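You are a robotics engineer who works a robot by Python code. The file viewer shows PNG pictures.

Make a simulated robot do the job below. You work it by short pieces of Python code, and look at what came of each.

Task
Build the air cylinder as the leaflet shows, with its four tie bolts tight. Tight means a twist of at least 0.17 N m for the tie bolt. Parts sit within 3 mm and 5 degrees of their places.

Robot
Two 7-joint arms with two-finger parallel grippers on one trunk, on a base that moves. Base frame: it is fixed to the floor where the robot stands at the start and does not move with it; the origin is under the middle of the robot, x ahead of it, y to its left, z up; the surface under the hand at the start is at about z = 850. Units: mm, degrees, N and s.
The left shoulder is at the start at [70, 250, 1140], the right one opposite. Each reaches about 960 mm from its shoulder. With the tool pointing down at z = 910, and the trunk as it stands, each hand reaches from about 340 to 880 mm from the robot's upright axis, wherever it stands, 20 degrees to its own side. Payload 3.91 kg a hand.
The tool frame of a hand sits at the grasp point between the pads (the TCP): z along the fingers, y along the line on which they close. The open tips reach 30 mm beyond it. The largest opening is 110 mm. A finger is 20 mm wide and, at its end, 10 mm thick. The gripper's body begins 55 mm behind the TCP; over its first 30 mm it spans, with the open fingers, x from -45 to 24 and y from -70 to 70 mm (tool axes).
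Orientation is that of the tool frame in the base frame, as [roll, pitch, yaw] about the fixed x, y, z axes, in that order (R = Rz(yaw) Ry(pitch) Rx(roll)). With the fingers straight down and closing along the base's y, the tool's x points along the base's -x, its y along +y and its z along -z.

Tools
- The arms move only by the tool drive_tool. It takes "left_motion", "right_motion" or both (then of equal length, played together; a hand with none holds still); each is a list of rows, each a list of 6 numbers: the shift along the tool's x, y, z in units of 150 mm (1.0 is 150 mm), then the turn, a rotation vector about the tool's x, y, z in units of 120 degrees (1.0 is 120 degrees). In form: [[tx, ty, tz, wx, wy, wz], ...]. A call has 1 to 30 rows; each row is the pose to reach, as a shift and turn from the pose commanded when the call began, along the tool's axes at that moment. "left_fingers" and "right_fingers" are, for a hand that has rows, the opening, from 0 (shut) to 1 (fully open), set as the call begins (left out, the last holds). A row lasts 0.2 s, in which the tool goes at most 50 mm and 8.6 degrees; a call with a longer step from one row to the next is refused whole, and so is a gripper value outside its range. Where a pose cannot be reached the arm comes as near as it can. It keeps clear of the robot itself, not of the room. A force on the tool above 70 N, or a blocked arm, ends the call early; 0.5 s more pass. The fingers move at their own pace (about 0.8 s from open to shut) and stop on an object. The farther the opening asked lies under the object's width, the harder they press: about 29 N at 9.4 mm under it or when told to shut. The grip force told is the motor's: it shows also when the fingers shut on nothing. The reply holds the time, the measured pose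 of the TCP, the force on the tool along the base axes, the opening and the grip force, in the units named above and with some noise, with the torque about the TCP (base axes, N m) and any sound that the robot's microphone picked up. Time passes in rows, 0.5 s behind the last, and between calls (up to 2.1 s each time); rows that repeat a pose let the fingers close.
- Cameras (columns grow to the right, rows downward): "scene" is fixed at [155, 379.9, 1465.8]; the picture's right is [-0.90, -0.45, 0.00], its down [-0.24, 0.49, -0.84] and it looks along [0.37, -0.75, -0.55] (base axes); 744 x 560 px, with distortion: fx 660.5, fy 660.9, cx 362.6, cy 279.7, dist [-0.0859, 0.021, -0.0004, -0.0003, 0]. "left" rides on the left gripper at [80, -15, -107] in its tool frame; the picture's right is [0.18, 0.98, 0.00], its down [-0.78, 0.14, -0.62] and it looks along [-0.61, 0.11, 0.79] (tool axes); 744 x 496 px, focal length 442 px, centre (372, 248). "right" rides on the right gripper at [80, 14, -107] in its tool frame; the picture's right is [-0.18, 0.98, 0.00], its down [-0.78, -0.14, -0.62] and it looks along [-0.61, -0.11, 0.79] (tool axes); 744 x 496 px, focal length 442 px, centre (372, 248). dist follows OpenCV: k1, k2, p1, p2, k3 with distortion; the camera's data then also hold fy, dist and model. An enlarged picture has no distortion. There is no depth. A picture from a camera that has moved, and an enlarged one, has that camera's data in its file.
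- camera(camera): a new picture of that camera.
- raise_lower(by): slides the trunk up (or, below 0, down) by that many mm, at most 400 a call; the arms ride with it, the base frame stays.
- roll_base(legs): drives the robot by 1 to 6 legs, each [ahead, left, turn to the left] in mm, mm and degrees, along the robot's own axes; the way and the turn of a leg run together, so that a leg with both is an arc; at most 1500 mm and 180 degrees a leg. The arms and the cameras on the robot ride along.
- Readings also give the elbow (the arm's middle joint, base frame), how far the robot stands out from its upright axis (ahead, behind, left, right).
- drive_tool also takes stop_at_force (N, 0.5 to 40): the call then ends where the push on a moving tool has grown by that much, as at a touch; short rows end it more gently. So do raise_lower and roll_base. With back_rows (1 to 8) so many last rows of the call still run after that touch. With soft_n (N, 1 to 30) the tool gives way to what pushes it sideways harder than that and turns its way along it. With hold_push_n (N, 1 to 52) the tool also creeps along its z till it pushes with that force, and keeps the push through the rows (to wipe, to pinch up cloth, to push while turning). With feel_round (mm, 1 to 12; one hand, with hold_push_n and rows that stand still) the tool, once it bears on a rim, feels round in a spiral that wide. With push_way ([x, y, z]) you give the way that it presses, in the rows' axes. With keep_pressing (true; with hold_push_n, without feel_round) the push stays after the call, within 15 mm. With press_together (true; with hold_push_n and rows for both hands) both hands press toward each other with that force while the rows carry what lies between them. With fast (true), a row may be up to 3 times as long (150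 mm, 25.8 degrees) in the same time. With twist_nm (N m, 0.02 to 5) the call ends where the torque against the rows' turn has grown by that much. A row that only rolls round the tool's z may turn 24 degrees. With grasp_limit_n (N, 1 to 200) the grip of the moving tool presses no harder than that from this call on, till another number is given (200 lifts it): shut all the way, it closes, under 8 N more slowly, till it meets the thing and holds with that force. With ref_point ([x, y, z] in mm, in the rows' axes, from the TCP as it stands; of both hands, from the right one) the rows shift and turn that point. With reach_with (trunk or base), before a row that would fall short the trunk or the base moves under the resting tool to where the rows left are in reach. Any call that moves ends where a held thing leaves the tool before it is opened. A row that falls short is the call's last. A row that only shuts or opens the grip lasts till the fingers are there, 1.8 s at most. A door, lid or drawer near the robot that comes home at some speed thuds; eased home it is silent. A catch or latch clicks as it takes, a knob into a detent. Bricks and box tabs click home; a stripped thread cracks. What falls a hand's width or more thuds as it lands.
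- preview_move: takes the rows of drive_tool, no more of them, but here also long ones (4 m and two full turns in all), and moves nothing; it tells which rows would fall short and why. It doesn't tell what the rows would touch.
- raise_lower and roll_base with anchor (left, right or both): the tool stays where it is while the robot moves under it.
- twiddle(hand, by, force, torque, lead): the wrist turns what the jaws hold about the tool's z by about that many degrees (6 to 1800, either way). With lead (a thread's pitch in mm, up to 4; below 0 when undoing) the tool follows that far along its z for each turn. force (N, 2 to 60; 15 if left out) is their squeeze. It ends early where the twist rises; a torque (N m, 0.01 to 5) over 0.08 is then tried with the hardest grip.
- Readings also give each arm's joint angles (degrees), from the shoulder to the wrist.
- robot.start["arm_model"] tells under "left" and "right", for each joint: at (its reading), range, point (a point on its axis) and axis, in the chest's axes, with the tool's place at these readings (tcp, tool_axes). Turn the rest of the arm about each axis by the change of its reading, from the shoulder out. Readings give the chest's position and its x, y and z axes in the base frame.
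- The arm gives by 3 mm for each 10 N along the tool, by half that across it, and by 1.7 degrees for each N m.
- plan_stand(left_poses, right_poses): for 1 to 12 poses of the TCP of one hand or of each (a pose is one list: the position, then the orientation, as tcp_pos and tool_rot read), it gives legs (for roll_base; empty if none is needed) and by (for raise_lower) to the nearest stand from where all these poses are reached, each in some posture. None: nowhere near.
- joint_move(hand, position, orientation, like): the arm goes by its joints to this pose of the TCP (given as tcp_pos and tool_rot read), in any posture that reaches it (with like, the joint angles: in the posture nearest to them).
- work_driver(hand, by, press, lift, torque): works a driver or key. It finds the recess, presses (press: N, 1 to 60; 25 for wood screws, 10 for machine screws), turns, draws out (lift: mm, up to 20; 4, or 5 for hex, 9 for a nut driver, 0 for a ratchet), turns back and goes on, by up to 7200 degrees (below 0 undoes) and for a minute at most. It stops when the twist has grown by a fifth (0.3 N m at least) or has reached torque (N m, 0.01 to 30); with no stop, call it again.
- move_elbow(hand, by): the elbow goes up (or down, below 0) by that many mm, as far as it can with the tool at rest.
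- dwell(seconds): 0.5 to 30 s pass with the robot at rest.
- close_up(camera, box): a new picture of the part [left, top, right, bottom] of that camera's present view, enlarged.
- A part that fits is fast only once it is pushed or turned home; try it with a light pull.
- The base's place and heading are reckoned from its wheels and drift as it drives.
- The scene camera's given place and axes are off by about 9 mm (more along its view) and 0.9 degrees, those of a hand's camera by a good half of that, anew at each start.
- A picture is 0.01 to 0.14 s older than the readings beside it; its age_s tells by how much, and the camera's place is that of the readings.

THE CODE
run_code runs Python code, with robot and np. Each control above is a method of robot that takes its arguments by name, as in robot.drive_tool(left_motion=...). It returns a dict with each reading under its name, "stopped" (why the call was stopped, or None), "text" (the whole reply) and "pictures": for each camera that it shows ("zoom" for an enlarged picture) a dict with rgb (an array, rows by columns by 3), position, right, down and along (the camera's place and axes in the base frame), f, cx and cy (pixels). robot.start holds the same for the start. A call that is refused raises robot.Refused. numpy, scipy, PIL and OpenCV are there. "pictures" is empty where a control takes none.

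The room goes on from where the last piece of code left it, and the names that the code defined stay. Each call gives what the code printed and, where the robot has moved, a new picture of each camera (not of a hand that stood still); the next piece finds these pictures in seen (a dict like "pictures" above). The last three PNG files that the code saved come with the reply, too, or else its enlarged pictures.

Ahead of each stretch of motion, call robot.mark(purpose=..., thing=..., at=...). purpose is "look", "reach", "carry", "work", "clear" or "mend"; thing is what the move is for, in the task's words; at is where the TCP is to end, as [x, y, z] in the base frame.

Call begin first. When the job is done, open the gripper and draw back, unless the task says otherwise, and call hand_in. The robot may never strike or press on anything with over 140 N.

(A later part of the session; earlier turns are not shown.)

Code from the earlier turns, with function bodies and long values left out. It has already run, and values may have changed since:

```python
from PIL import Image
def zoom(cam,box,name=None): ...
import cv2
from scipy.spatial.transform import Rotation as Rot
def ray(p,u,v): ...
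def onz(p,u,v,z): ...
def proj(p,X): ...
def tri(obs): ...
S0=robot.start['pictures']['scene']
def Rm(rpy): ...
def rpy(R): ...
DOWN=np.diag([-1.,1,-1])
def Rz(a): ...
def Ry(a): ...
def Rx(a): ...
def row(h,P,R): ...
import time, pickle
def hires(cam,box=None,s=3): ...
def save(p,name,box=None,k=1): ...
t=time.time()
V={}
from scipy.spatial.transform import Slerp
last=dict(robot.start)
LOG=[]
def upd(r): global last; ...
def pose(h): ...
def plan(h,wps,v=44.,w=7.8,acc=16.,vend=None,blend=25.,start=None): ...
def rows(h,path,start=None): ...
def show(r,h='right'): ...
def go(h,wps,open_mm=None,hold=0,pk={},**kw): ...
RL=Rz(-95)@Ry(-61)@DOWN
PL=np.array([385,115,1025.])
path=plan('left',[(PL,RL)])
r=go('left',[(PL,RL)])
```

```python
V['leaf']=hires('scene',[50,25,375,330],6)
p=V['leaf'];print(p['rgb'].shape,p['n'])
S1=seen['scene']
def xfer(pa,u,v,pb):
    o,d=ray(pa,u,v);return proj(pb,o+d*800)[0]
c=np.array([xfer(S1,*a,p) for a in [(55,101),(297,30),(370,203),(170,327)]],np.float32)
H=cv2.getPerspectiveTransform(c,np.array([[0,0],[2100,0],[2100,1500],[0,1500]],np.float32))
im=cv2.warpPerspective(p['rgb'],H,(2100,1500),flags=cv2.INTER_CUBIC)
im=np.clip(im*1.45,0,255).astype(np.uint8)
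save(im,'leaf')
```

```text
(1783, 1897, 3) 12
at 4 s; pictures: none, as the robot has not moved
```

View /workdir/runs/start0/leaf.png

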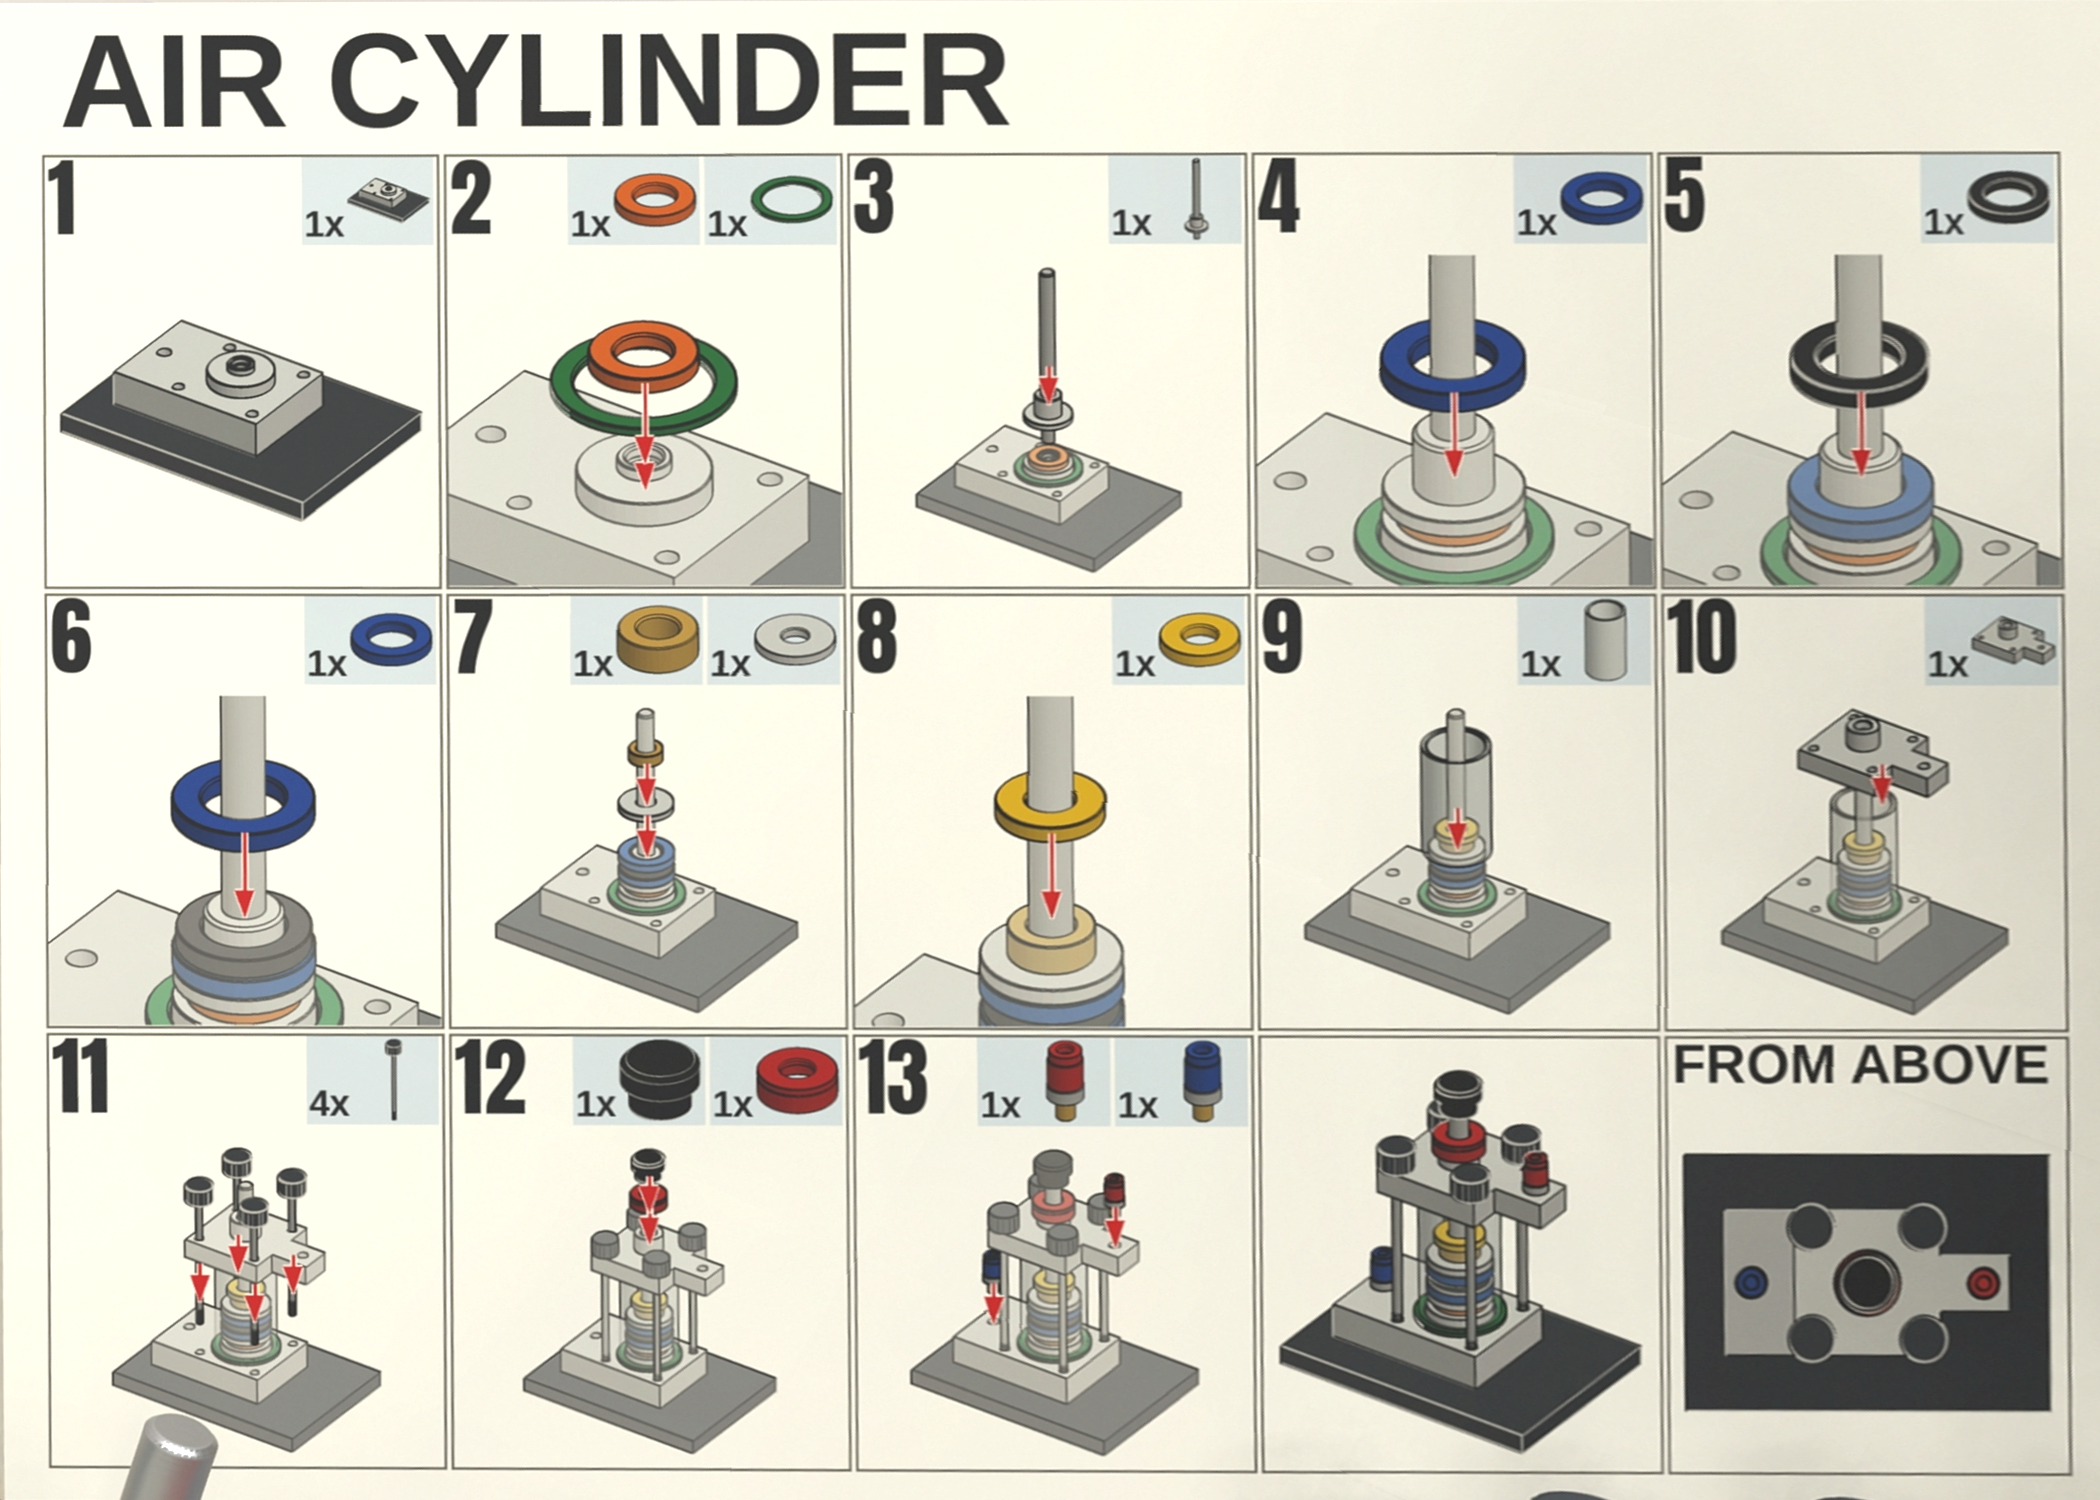

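```python
im=np.array(Image.open('leaf.png'))
a=np.hstack([im[150:590,1250:1660],im[150:590,1655:2065],im[590:1030,40:450]])
save(a,'a',k=1.5)
a=np.hstack([im[150:590,440:850],im[1035:1475,440:850],im[1035:1475,1255:1665]])
save(a,'b',k=1.5)
V['s1']=hires('scene',[160,180,540,470],6)
V['l1']=hires('left',[250,0,744,245],5)
save(V['s1'],'s1');save(V['l1'],'l1')
print(V['s1']['rgb'].shape,V['l1']['rgb'].shape)
```

```text
(1740, 2278, 3) (1225, 2470, 3)
at 4 s; pictures: a.png, b.png
```

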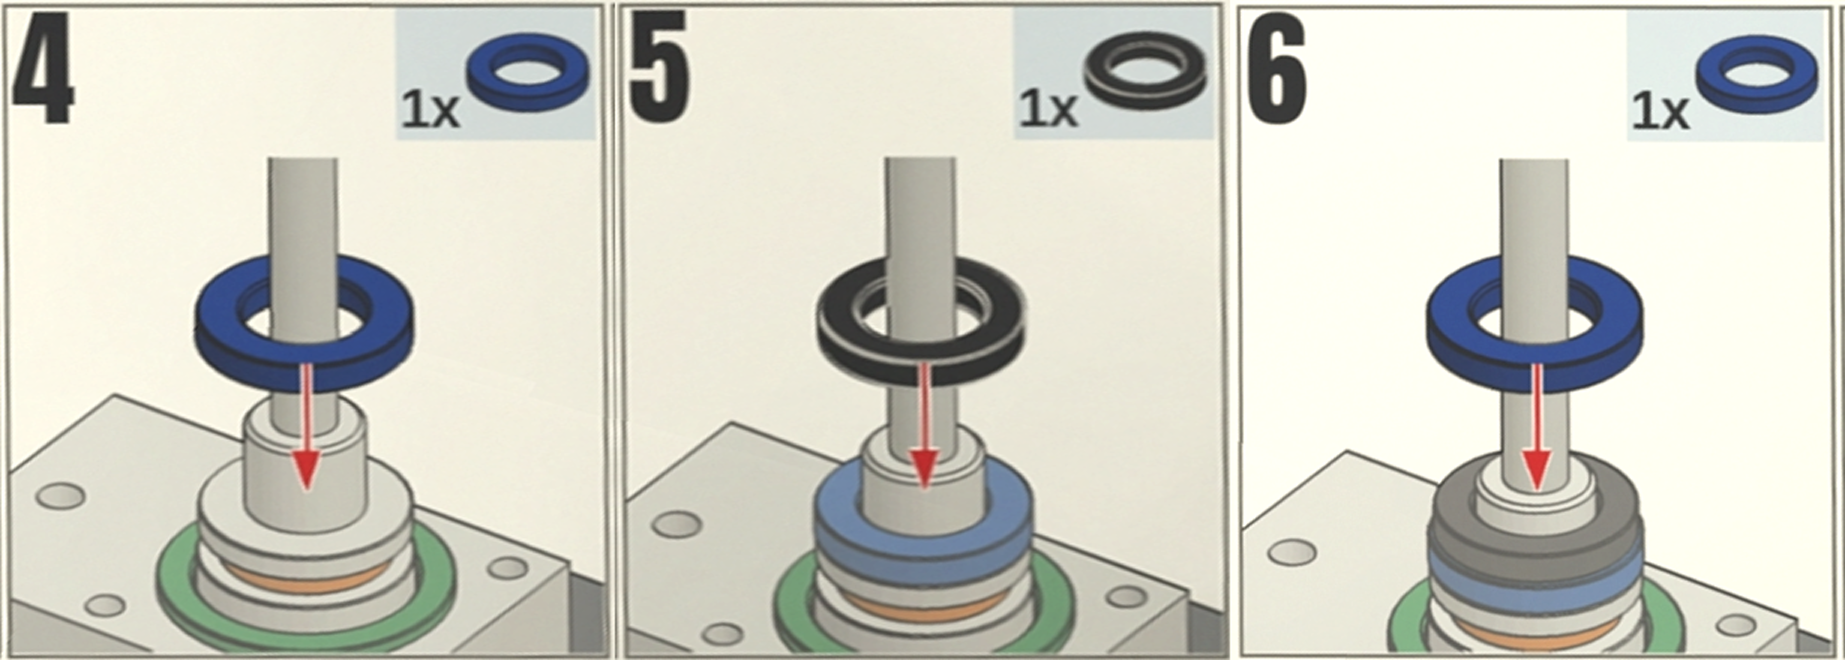

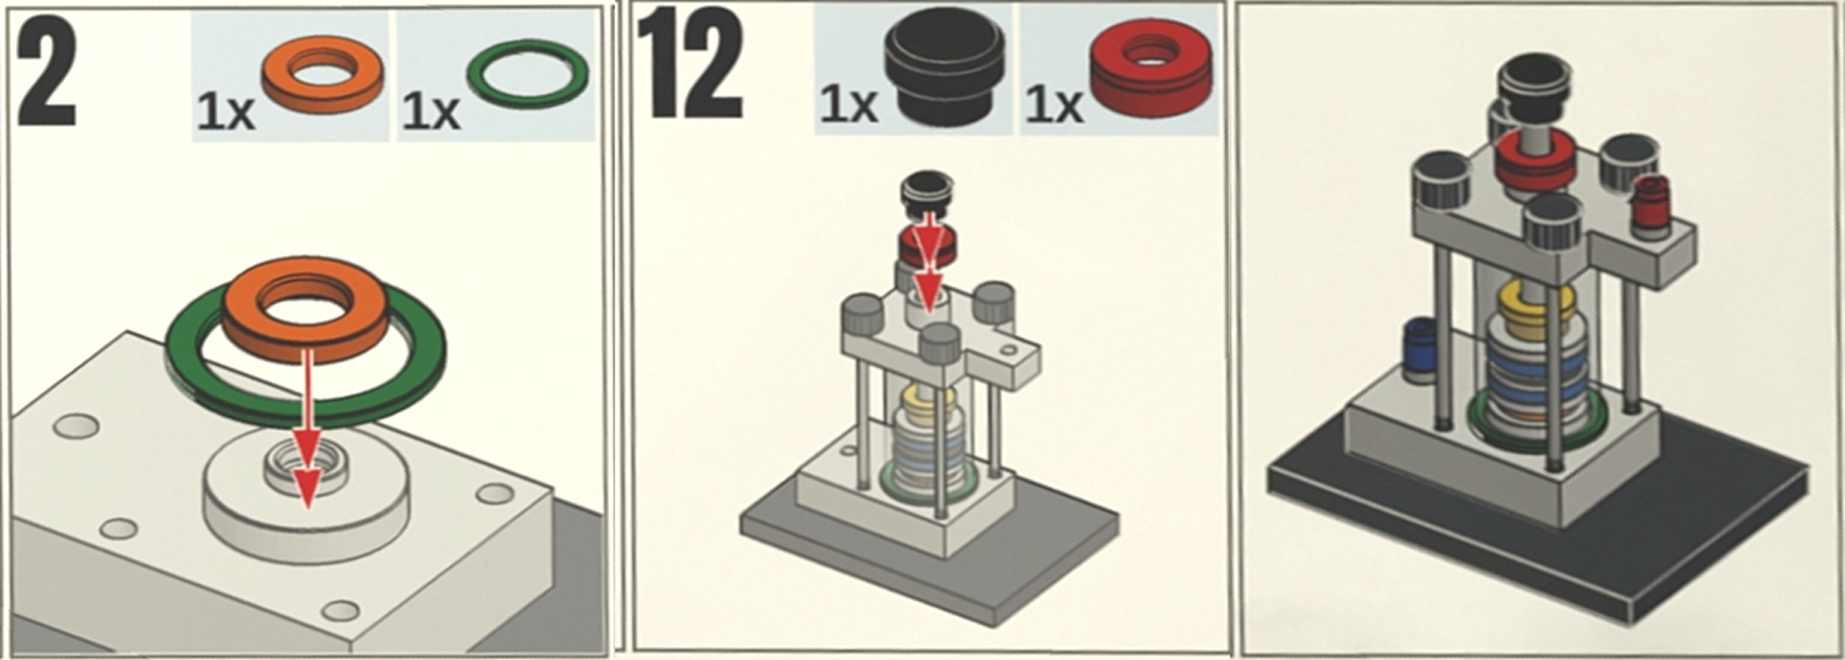

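View /workdir/runs/start0/s1.png

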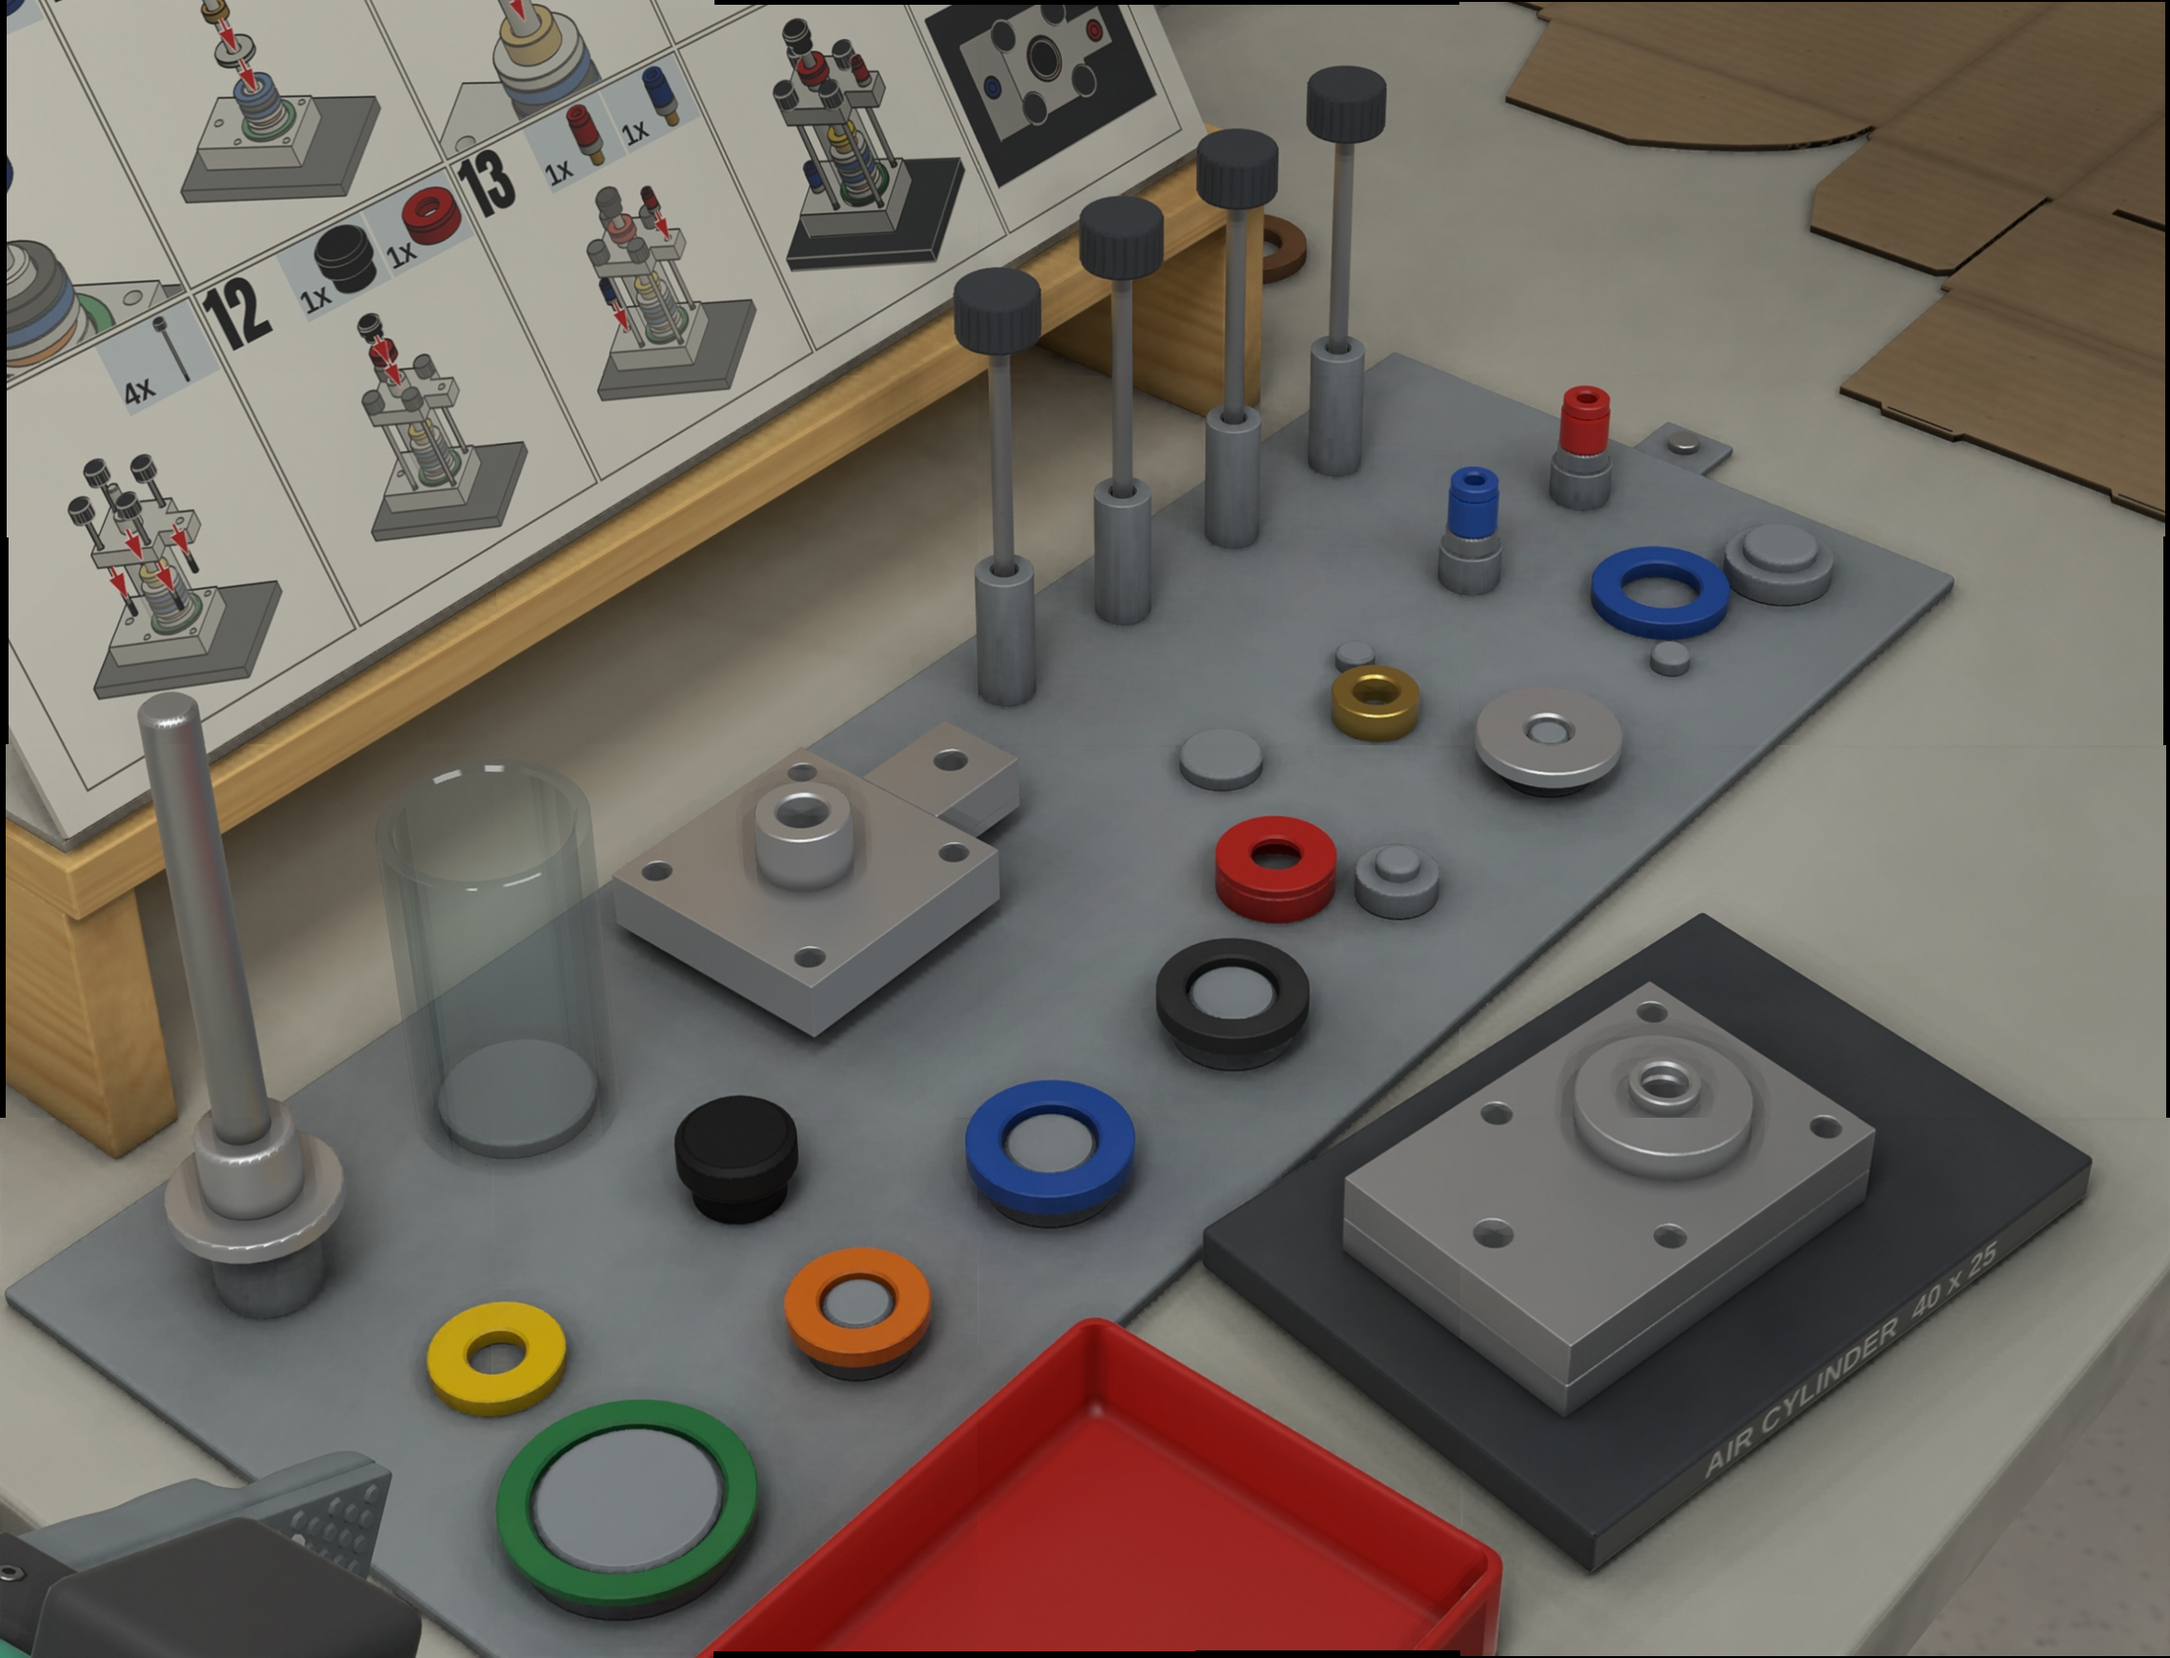

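View /workdir/runs/start0/l1.png

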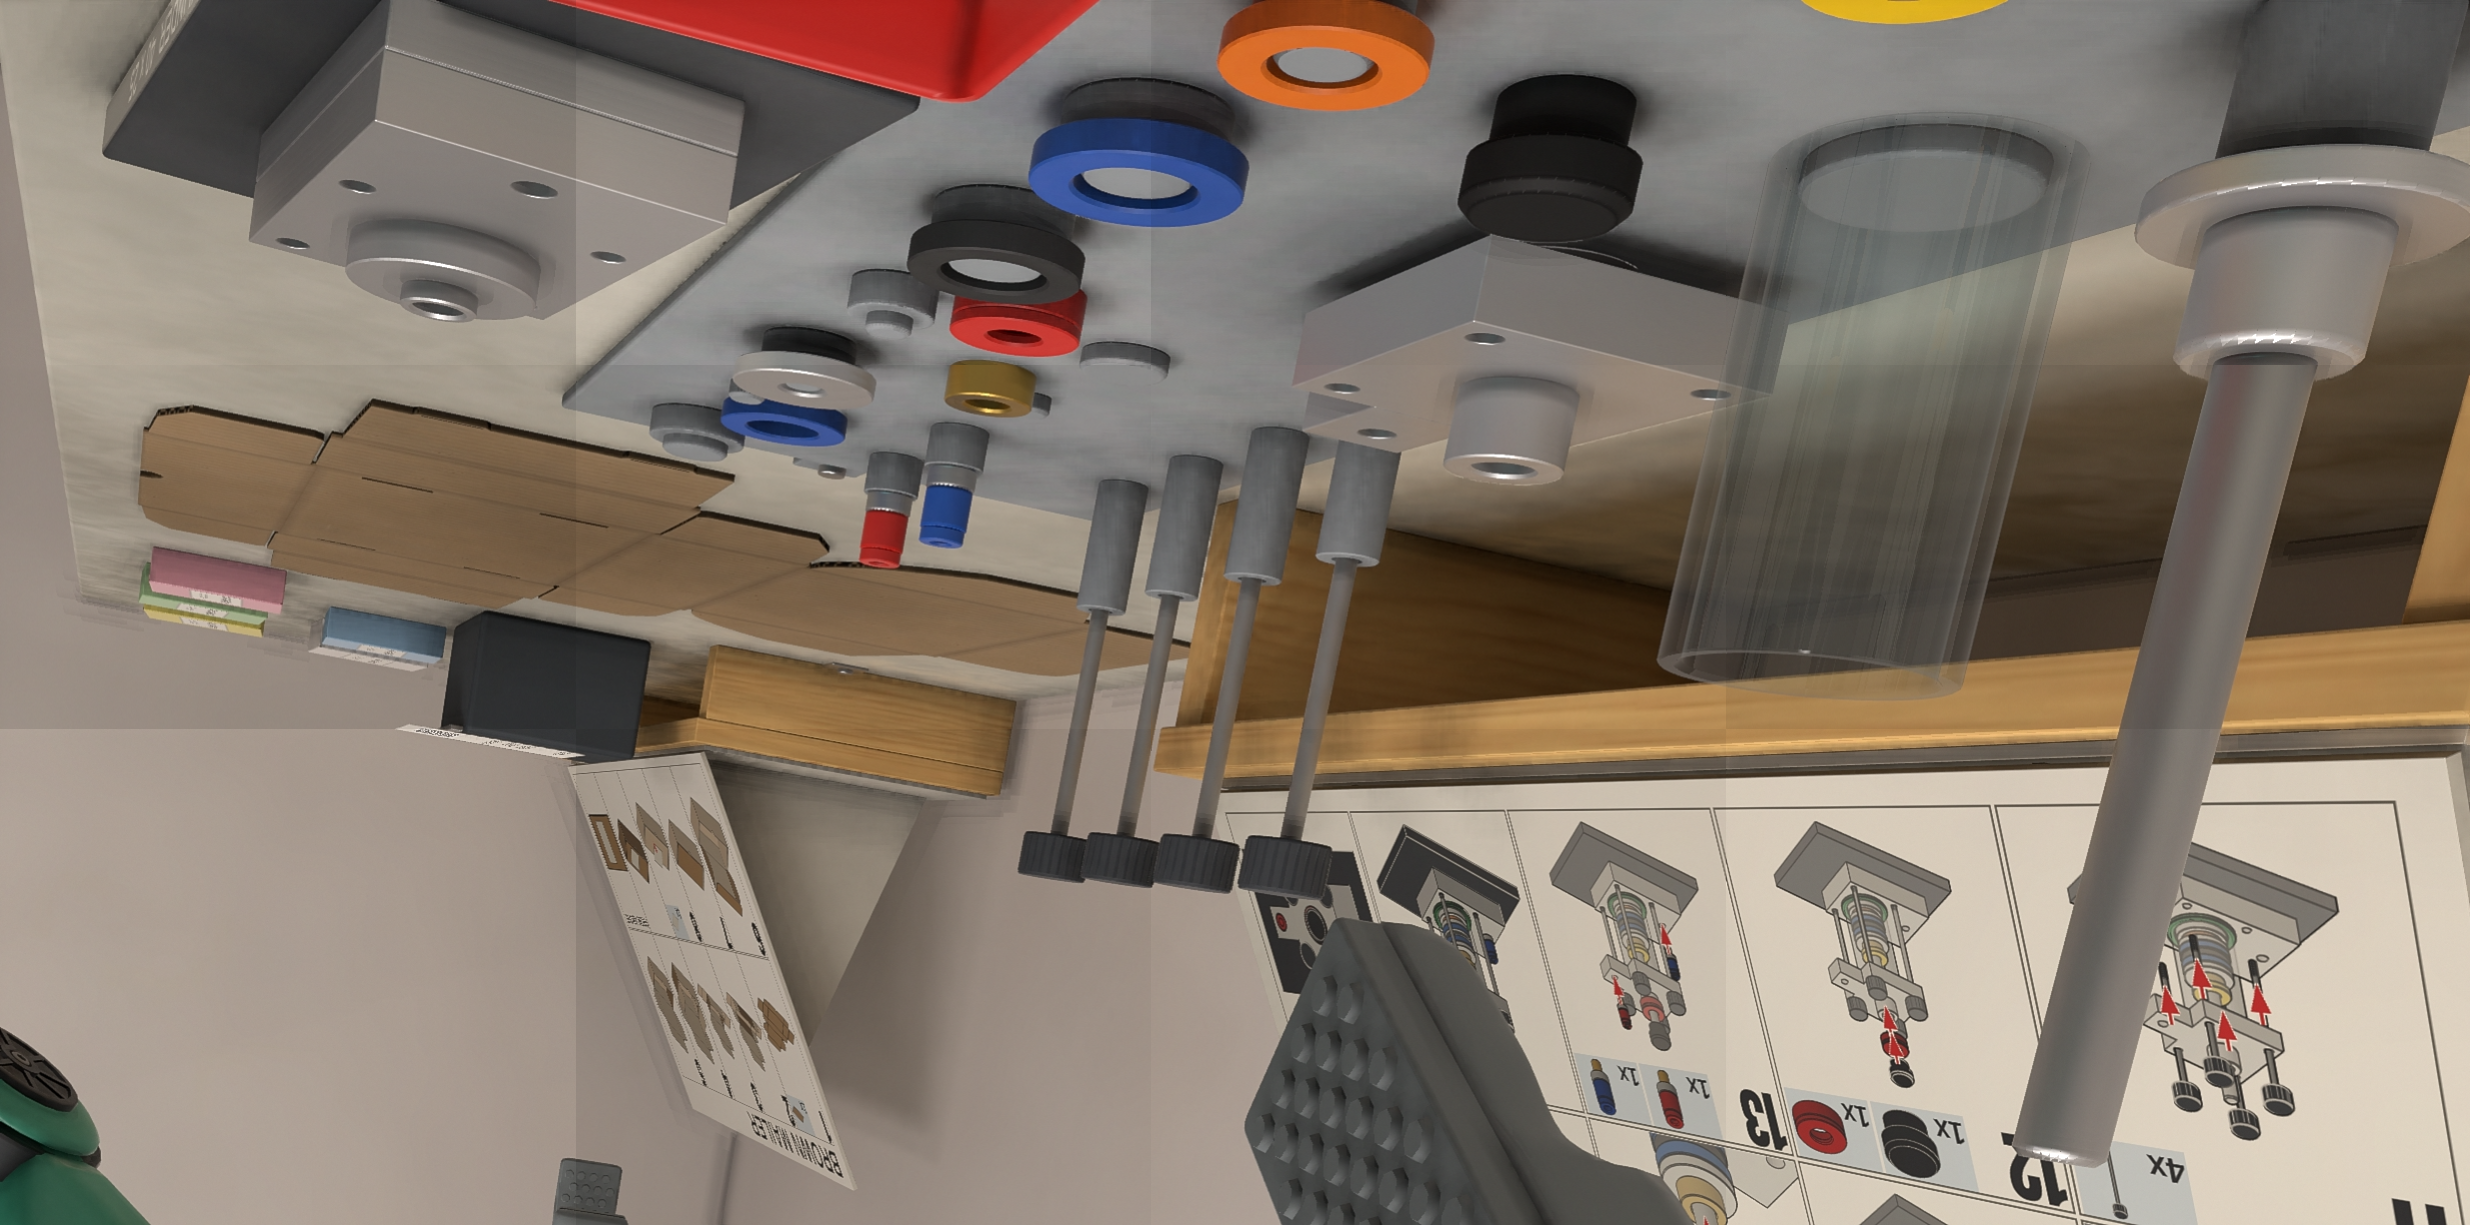

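```python
def camR(p):
    R=np.array([p['right'],p['down'],p['along']],float).T
    U,_,Vt=np.linalg.svd(R);return U@Vt
def mount(p,rd,h):
    P=np.array(rd[h+'_tcp_pos']);R=Rm(rd[h+'_tool_rot'])
    return R.T@(p['position']-P),R.T@camR(p)
for k,rd,h in [('r0',robot.start,'right'),('l0',robot.start,'left'),('l1',last,'left')]:
    t,R=mount(V[k],rd,h);print(k,t,np.round(R.T,4).tolist())
print(V['r0']['right'].tolist(),V['l1']['position'].tolist(),V['l1']['right'].tolist())
save(V['s0_rf'],'a');save(V['s0_lf'],'b')
print(V['s0_rf']['rgb'].shape)
```

```text
r0 [  80.19   14.5  -108.26] [[-0.1788, 0.9839, 0.001], [-0.7747, -0.1402, -0.6166], [-0.6065, -0.111, 0.7873]]
l0 [  80.8   -13.83 -107.25] [[0.1783, 0.984, 0.0016], [-0.7773, 0.1419, -0.6129], [-0.6033, 0.1081, 0.7901]]
l1 [  80.62  -13.83 -106.55] [[0.1783, 0.984, 0.0003], [-0.7738, 0.1404, -0.6177], [-0.6078, 0.1099, 0.7864]]
[0.17880000000000004, 0.9839000000000001, -0.0012999999999999997] [381.40000000000003, 248.59999999999994, 1007.8999999999997] [0.9875000000000002, 0.004299999999999999, -0.1576]
(564, 744, 3)
at 4 s; pictures: a.png, b.png
```

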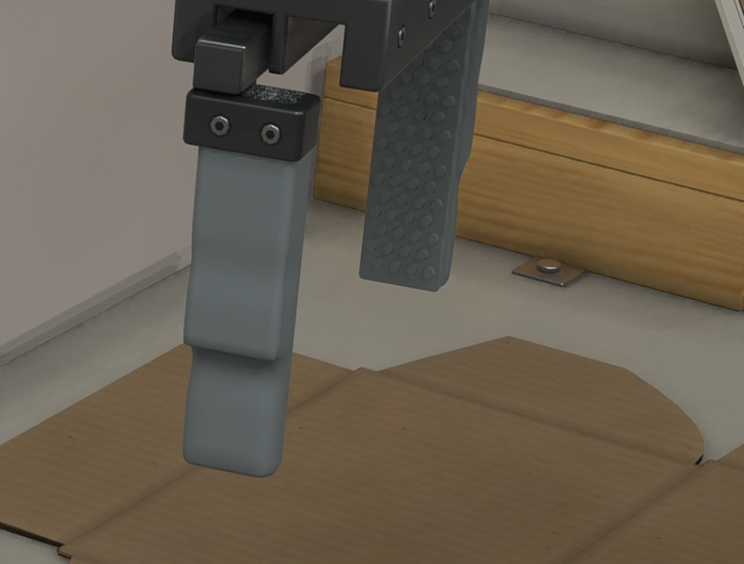

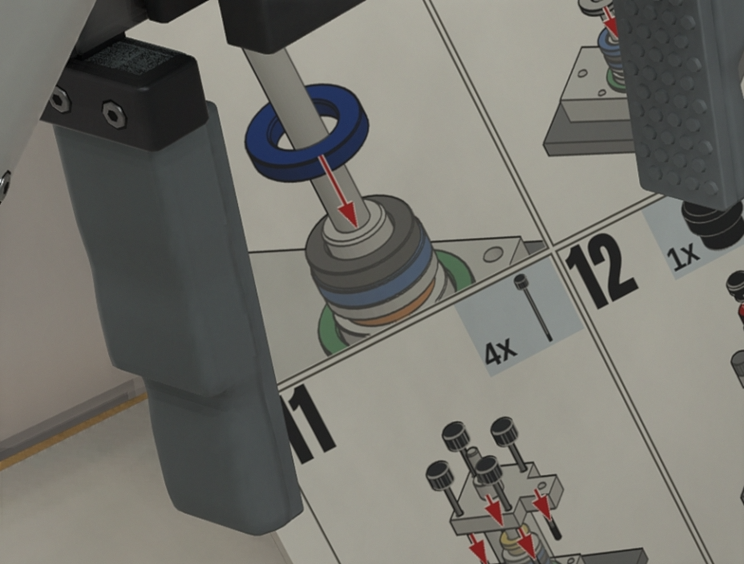

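```python
for i in range(4):
    for c in ('right','left'):
        r=robot.camera(camera=c);p=r['pictures'][c]
        print(c,r.get('time'),p['position'].tolist(),p['right'].tolist(),p['along'].tolist(),p['age_s'])
print(r['text'])
```

```text
right None [318.4, -421.8, 1239.7] [0.1785, 0.9839, 0.0001] [0.6018, -0.1091, -0.7912] 0.05
left None [381.4, 248.6, 1007.9] [0.9875, 0.0043, -0.1576] [0.028, -0.9885, 0.1485] 0.043
right None [318.4, -421.8, 1239.7] [0.1785, 0.9839, 0.0001] [0.6018, -0.1091, -0.7912] 0.05
left None [381.4, 248.6, 1007.9] [0.9875, 0.0043, -0.1576] [0.028, -0.9885, 0.1485] 0.043
right None [318.4, -421.8, 1239.7] [0.1785, 0.9839, 0.0001] [0.6018, -0.1091, -0.7912] 0.05
left None [381.4, 248.6, 1007.9] [0.9875, 0.0043, -0.1576] [0.028, -0.9885, 0.1485] 0.043
right None [318.4, -421.8, 1239.7] [0.1785, 0.9839, 0.0001] [0.6018, -0.1091, -0.7912] 0.05
left None [381.4, 248.6, 1007.9] [0.9875, 0.0043, -0.1576] [0.028, -0.9885, 0.1485] 0.043
taken
at 4 s; pictures: none, as the robot has not moved
```

```python
V['r1']=hires('right',[0,0,744,330],3)
sift=cv2.SIFT_create(contrastThreshold=0.015)
def match(pa,pb,ratio=0.7):
    ka,da=sift.detectAndCompute(cv2.cvtColor(pa['rgb'],cv2.COLOR_RGB2GRAY),None)
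    kb,db=sift.detectAndCompute(cv2.cvtColor(pb['rgb'],cv2.COLOR_RGB2GRAY),None)
    m=[a for a,b in cv2.BFMatcher().knnMatch(da,db,k=2) if a.distance<ratio*b.distance]
    return np.array([ka[a.queryIdx].pt for a in m]),np.array([kb[a.trainIdx].pt for a in m])
A,B=match(V['r0'],V['r1'])
for nm,box in [('left',(0,0,600,500)),('mid',(700,0,1500,500)),('right',(1700,0,2232,350)),('bolts',(900,520,1650,860)),('body',(1400,880,2232,990))]:
    s=(A[:,0]>box[0])&(A[:,0]<box[2])&(A[:,1]>box[1])&(A[:,1]<box[3])
    c=A[s].mean(0)
    print(nm,s.sum(),np.median(B[s]-A[s],0),'pred',proj(V['r1'],onz(V['r0'],*c,860))[0]-c)
```

```text
left 27 [-2.73  0.88] pred [-2.42  5.48]
mid 82 [-2.97  0.85] pred [-4.68  5.39]
right 21 [-3.65  0.81] pred [-9.91  5.62]
bolts 141 [-2.85  0.57] pred [-4.37  4.08]
body 37 [0.04 0.01] pred [-4.7   3.66]
at 4 s; pictures: 111_zoom.png, 112_zoom.png, 113_zoom.png
```

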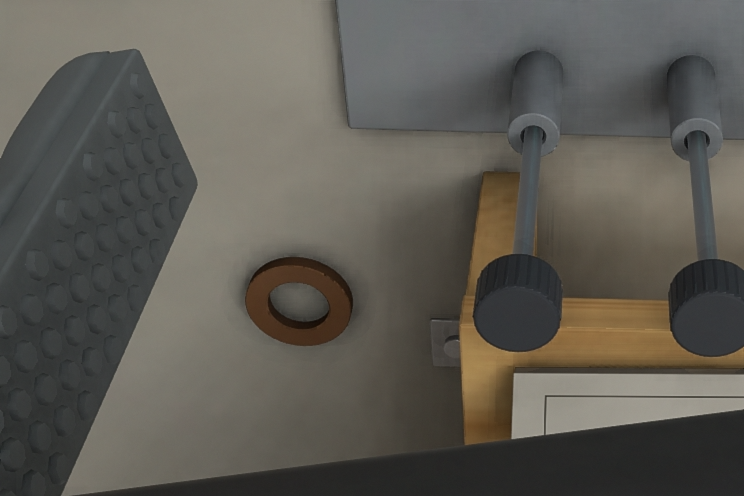

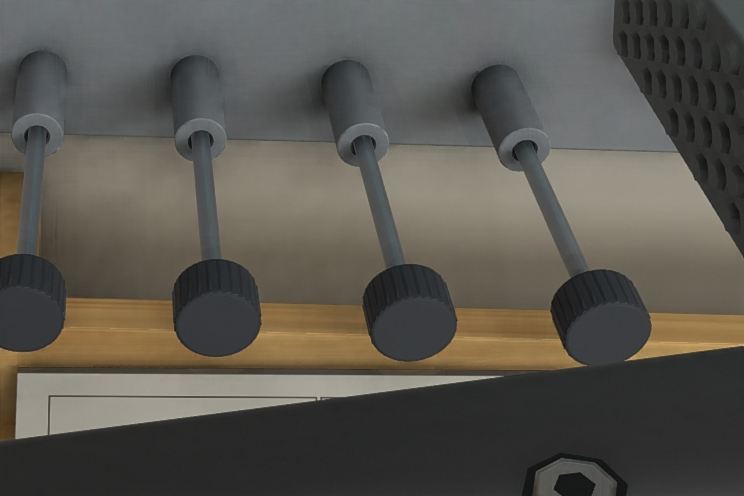

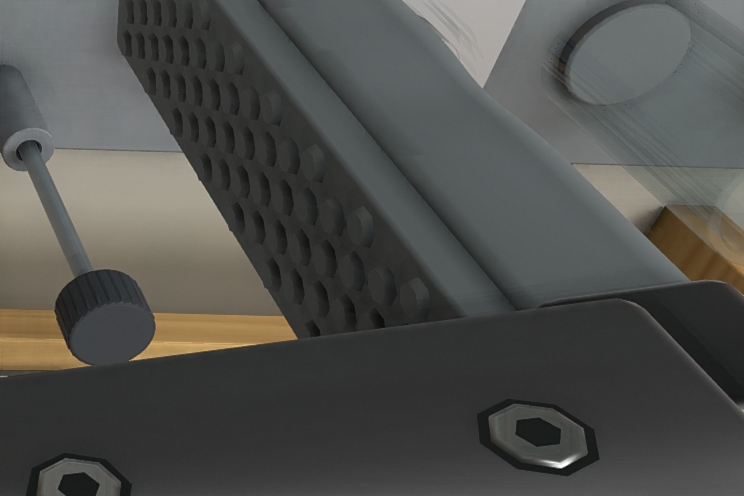

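```python
from scipy.optimize import least_squares
def quiet(): Image.fromarray(np.zeros((8,8,3),np.uint8)).save('q.png')
def attach(p,rd):
    p['rd']={k:v for k,v in rd.items() if k not in('pictures','text','arm_model')};return p
for k in ('r0','l0','s0','s0_lf','s0_rf'): attach(V[k],robot.start)
for k in ('r1','l1','s1','leaf'): attach(V[k],last)
def ortho(M):
    U,_,Vt=np.linalg.svd(M);return U@Vt
NOM={'scene':(np.array(S0['position'],float),camR(S0)),
     'right':(np.array([80.3,14.3,-107.2]),ortho(np.array([[-.1785,.984,0],[-.776,-.141,-.615],[-.605,-.110,.788]]).T)),
     'left':(np.array([80.3,-14.3,-107.2]),ortho(np.array([[.1785,.984,0],[-.776,.141,-.615],[-.605,.110,.788]]).T))}
CAL=dict(NOM)
def tcp(p,h):
    return np.array(p['rd'][h+'_tcp_pos'],float),Rm(p['rd'][h+'_tool_rot'])
def cpose(p,cal=None,d=None):
    cal=cal or CAL;c=p['cam']
    if c=='scene': return cal[c]
    P,R=tcp(p,c)
    if d is None: d=p.get('d')
    if d is not None: P=P+d[:3];R=Rot.from_rotvec(d[3:],degrees=True).as_matrix()@R
    return P+R@cal[c][0],R@cal[c][1]
def fix(p):
    o,R=cpose(p);p.update(position=o,right=R[:,0],down=R[:,1],along=R[:,2]);return p
def pj(p,o,R,X):
    c=(np.atleast_2d(X)-o)@R
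    return np.stack([p['f']*c[:,0]/c[:,2]+p['cx'],p['f']*c[:,1]/c[:,2]+p['cy']],1)
k=2278/2200
OBS={'s1':{n:(a[0]*k,a[1]*k) for n,a in dict(bolt1=(1011,294),bolt2=(1137,222),bolt3=(1255,152),bolt4=(1365,88),redfit=(1609,403),bluefit=(1495,486),blue2=(1683,592),postb=(1805,551),pA=(1693,661),pB=(1374,662),washer=(1570,739),brass=(1395,698),disc=(1238,765),red=(1293,864),postr=(1417,871),black=(1250,1000),blue1=(1065,1151),orange=(870,1316),knob=(746,1147),
 capA=(666,882),capB=(821,970),capC=(967,863),capE=(964,770),capboss=(814,822),ccA=(621,887),ccB=(823,999),ccC=(1013,867),hA=(1517,1128),hC=(1851,1141),hB=(1693,1252),port=(1514,1249),boss=(1688,1097),bcA=(1364,1193),bcB=(1593,1362),bcC=(1901,1145),trD=(1414,358),trC=(1981,586),trA=(6,1309),rivet=(1706,447),rodtop=(170,718)).items()},
'r0':dict(bolt1=(1598,821),bolt2=(1406,816),bolt3=(1212,811),bolt4=(1017,807),redfit=(918,407),bluefit=(1122,414),blue2=(1038,200),postb=(913,123),pA=(1131,127),pB=(1305,380),washer=(1365,143),brass=(1372,326),disc=(1506,388),red=(1654,254),postr=(1620,153),black=(1880,163),blue1=(2132,172),capC=(1830,460),capB=(2004,465),ccC=(1813,434),ccB=(2042,442),trD=(847,621),rivet=(774,331)),
'l1':dict(hB=(357,186),hC=(292,243),hA=(608,257),port=(534,189),boss=(437,306),bcB=(376,121),bcC=(250,239),bcA=(728,222),orange=(1324,66),blue1=(1138,186),black=(995,271),red=(1015,337),brass=(989,404),washer=(803,387),blue2=(783,428),redfit=(880,562),bluefit=(942,542),capB=(1485,338),capC=(1341,388),capA=(1710,394),capE=(1377,433),capboss=(1503,469),ccB=(1481,321),ccC=(1293,384),ccA=(1773,390),trC=(563,404),rodtop=(2062,1153),bolt1=(1283,890),bolt2=(1193,886),bolt3=(1118,881),bolt4=(1055,877),rivet=(831,472)),
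'l0':dict(capA=(470,18),ccA=(498,63),rodtop=(977,386),trA=(1090,346))}
del OBS['s1']['knob']
# finger tip inner corners: (view,hand,sx,sy,u,v)
FING=[('r0','right',1,-1,634,544),('r0','right',-1,-1,693,678),('r0','right',1,1,1614,382),('r0','right',-1,1,1606,540),
('l0','left',1,-1,625,399),('l0','left',1,1,1550,551),('l0','left',-1,1,1498,678),
('s0_rf','right',-1,-1,359,277),('s0_rf','right',1,-1,438,291),('s0_lf','left',-1,-1,641,189),('s0_lf','left',1,-1,724,208),('l1','right',1,1,0,0)][:-1]
def BA(OBS,FING,verbose=True,sp=0.3,sr=0.06):
    cnt={}
    for v in OBS:
        for n in OBS[v]: cnt[n]=cnt.get(n,0)+1
    names=[n for n in cnt if cnt[n]>1]
    for v in OBS: fix(V[v])
    X0=np.array([tri([(V[v],*OBS[v][n]) for v in OBS if n in OBS[v]])[0] for n in names])
    hv=[v for v in OBS if V[v]['cam']!='scene'];cams=['scene','right','left']
    def unpack(x):
        cal={c:(NOM[c][0]+x[6*i:6*i+3],NOM[c][1]@Rot.from_rotvec(x[6*i+3:6*i+6],degrees=True).as_matrix()) for i,c in enumerate(cams)}
        d={v:x[21+6*i:27+6*i] for i,v in enumerate(hv)}
        return cal,x[18:21],d,x[21+6*len(hv):].reshape(-1,3)
    def res(x,det=False):
        cal,fg,d,X=unpack(x);out=[];D={}
        for v in OBS:
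            ns=[n for n in OBS[v] if n in names]
            e=pj(V[v],*cpose(V[v],cal,d.get(v)),X[[names.index(n) for n in ns]])-np.array([OBS[v][n] for n in ns])
            out.append(e.ravel()/1.2);D[v]=dict(zip(ns,e))
        for v,h,sx,sy,u,w in FING:
            P,R=tcp(V[v],h);op=V[v]['rd'][h+'_opening']
            if V[v]['cam']==h and v in d: P=P+d[v][:3];R=Rot.from_rotvec(d[v][3:],degrees=True).as_matrix()@R
            Xf=P+R@np.array([sx*(10+fg[0]),sy*(op/2+fg[1]),30+fg[2]])
            e=pj(V[v],*cpose(V[v],cal,d.get(v)),Xf)[0]-(u,w);out.append(e/2.5);D[(v,h,sx,sy)]=e
        out+= [x[:3]/7,x[3:6]/.6,x[6:9]/3.5,x[9:12]/.35,x[12:15]/3.5,x[15:18]/.35,fg/np.array([1,1,.7])]
        for v in hv: out+=[d[v][:3]/sp,d[v][3:]/sr]
        return D if det else np.concatenate(out)
    s=least_squares(res,np.r_[np.zeros(21+6*len(hv)),X0.ravel()],loss='soft_l1',f_scale=2)
    cal,fg,d,X=unpack(s.x);CAL.update(cal)
    for v in hv: V[v]['d']=d[v]
    for v in V:
        if 'rd' in V[v]: fix(V[v])
    sd=np.sqrt(np.diag(np.linalg.inv(s.jac.T@s.jac)))
    if verbose:
        for i,c in enumerate(cams): print(c,s.x[6*i:6*i+6],'sd',sd[6*i:6*i+6])
        print('finger',fg);D=res(s.x,True)
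        for v in D:
            if isinstance(v,str): print(v,'rms',np.sqrt(np.mean(np.square(list(D[v].values())))).round(2),'d',d.get(v),{n:e for n,e in D[v].items() if np.abs(e).max()>2.5})
            else: print(v,D[v])
    return dict(zip(names,X))
PT=BA(OBS,FING)
for n in PT: print(n,PT[n])
```

```text
scene [-1.04  0.53 -9.96 -0.95 -0.29 -0.39] sd [1.26 0.93 1.66 0.1  0.08 0.07]
right [-6.   -1.67 -0.25  0.59  0.2  -0.18] sd [0.51 0.49 0.71 0.14 0.14 0.08]
left [ 1.16  1.48 -5.77 -0.32  0.27  0.05] sd [0.43 0.36 0.6  0.08 0.09 0.09]
finger [-0.31  0.99  0.41]
s1 rms 0.85 d None {'ccB': array([-2.72, -0.51]), 'ccC': array([-0.61, -4.34])}
r0 rms 0.9 d [0.08 0.04 0.25 0.   0.01 0.01] {'bolt1': array([0.19, 2.6 ]), 'ccC': array([ 0.29, -2.9 ])}
l1 rms 0.8 d [-0.07 -0.09 -0.07  0.    0.    0.01] {}
l0 rms 0.18 d [ 0.05 -0.09  0.05 -0.01 -0.01 -0.  ] {}
('r0', 'right', 1, -1) [ 0.31 -0.98]
('r0', 'right', -1, -1) [ 1.51 -0.68]
('r0', 'right', 1, 1) [-0.92  0.89]
('r0', 'right', -1, 1) [-1.2  -0.68]
('l0', 'left', 1, -1) [-0.41 -0.17]
('l0', 'left', 1, 1) [2.98 0.98]
('l0', 'left', -1, 1) [-0.69 -0.4 ]
('s0_rf', 'right', -1, -1) [-0.69 -2.78]
('s0_rf', 'right', 1, -1) [-2.23 -2.82]
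('s0_lf', 'left', -1, -1) [ 0.39 -1.9 ]
('s0_lf', 'left', 1, -1) [2.1  2.61]
bolt1 [ 565.28 -340.8   978.92]
bolt2 [ 554.38 -389.29  979.03]
bolt3 [ 543.95 -438.13  979.1 ]
bolt4 [ 533.94 -486.95  978.86]
redfit [ 461.39 -504.76  886.33]
bluefit [ 473.37 -448.94  886.43]
blue2 [ 420.32 -462.97  858.34]
postb [ 394.45 -490.47  863.99]
pA [ 406.74 -434.69  857.2 ]
pB [ 484.91 -395.24  856.57]
washer [ 419.32 -374.72  865.68]
brass [ 470.01 -375.37  861.78]
disc [ 497.56 -336.1   856.73]
red [ 462.65 -297.17  863.81]
postr [ 433.82 -308.14  864.08]
black [ 447.76 -241.25  866.63]
blue1 [ 462.14 -174.97  866.92]
orange [ 475.63 -111.15  866.28]
capA [ 588.9  -205.67  876.75]
capB [ 538.5  -195.46  876.4 ]
capC [ 527.61 -246.47  876.43]
capE [ 546.98 -278.85  876.29]
capboss [ 558.2  -225.71  892.45]
ccA [ 598.57 -200.27  875.56]
ccB [ 533.24 -186.16  876.3 ]
ccC [ 518.29 -252.18  875.59]
hA [ 367.05 -210.4   885.09]
hC [ 299.66 -240.17  885.04]
hB [ 318.6  -191.51  885.21]
port [ 353.   -175.03  885.13]
boss [ 333.28 -225.27  896.18]
bcA [ 389.   -176.68  884.55]
bcB [ 325.91 -152.08  885.21]
bcC [ 289.76 -244.84  884.4 ]
trD [ 544.69 -556.65  851.59]
trC [ 349.28 -514.91  851.28]
trA [654.25 -37.43 852.45]
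rivet [ 444.37 -548.15  852.  ]
rodtop [ 602.74  -66.6  1012.8 ]
at 4 s; pictures: none, as the robot has not moved
```

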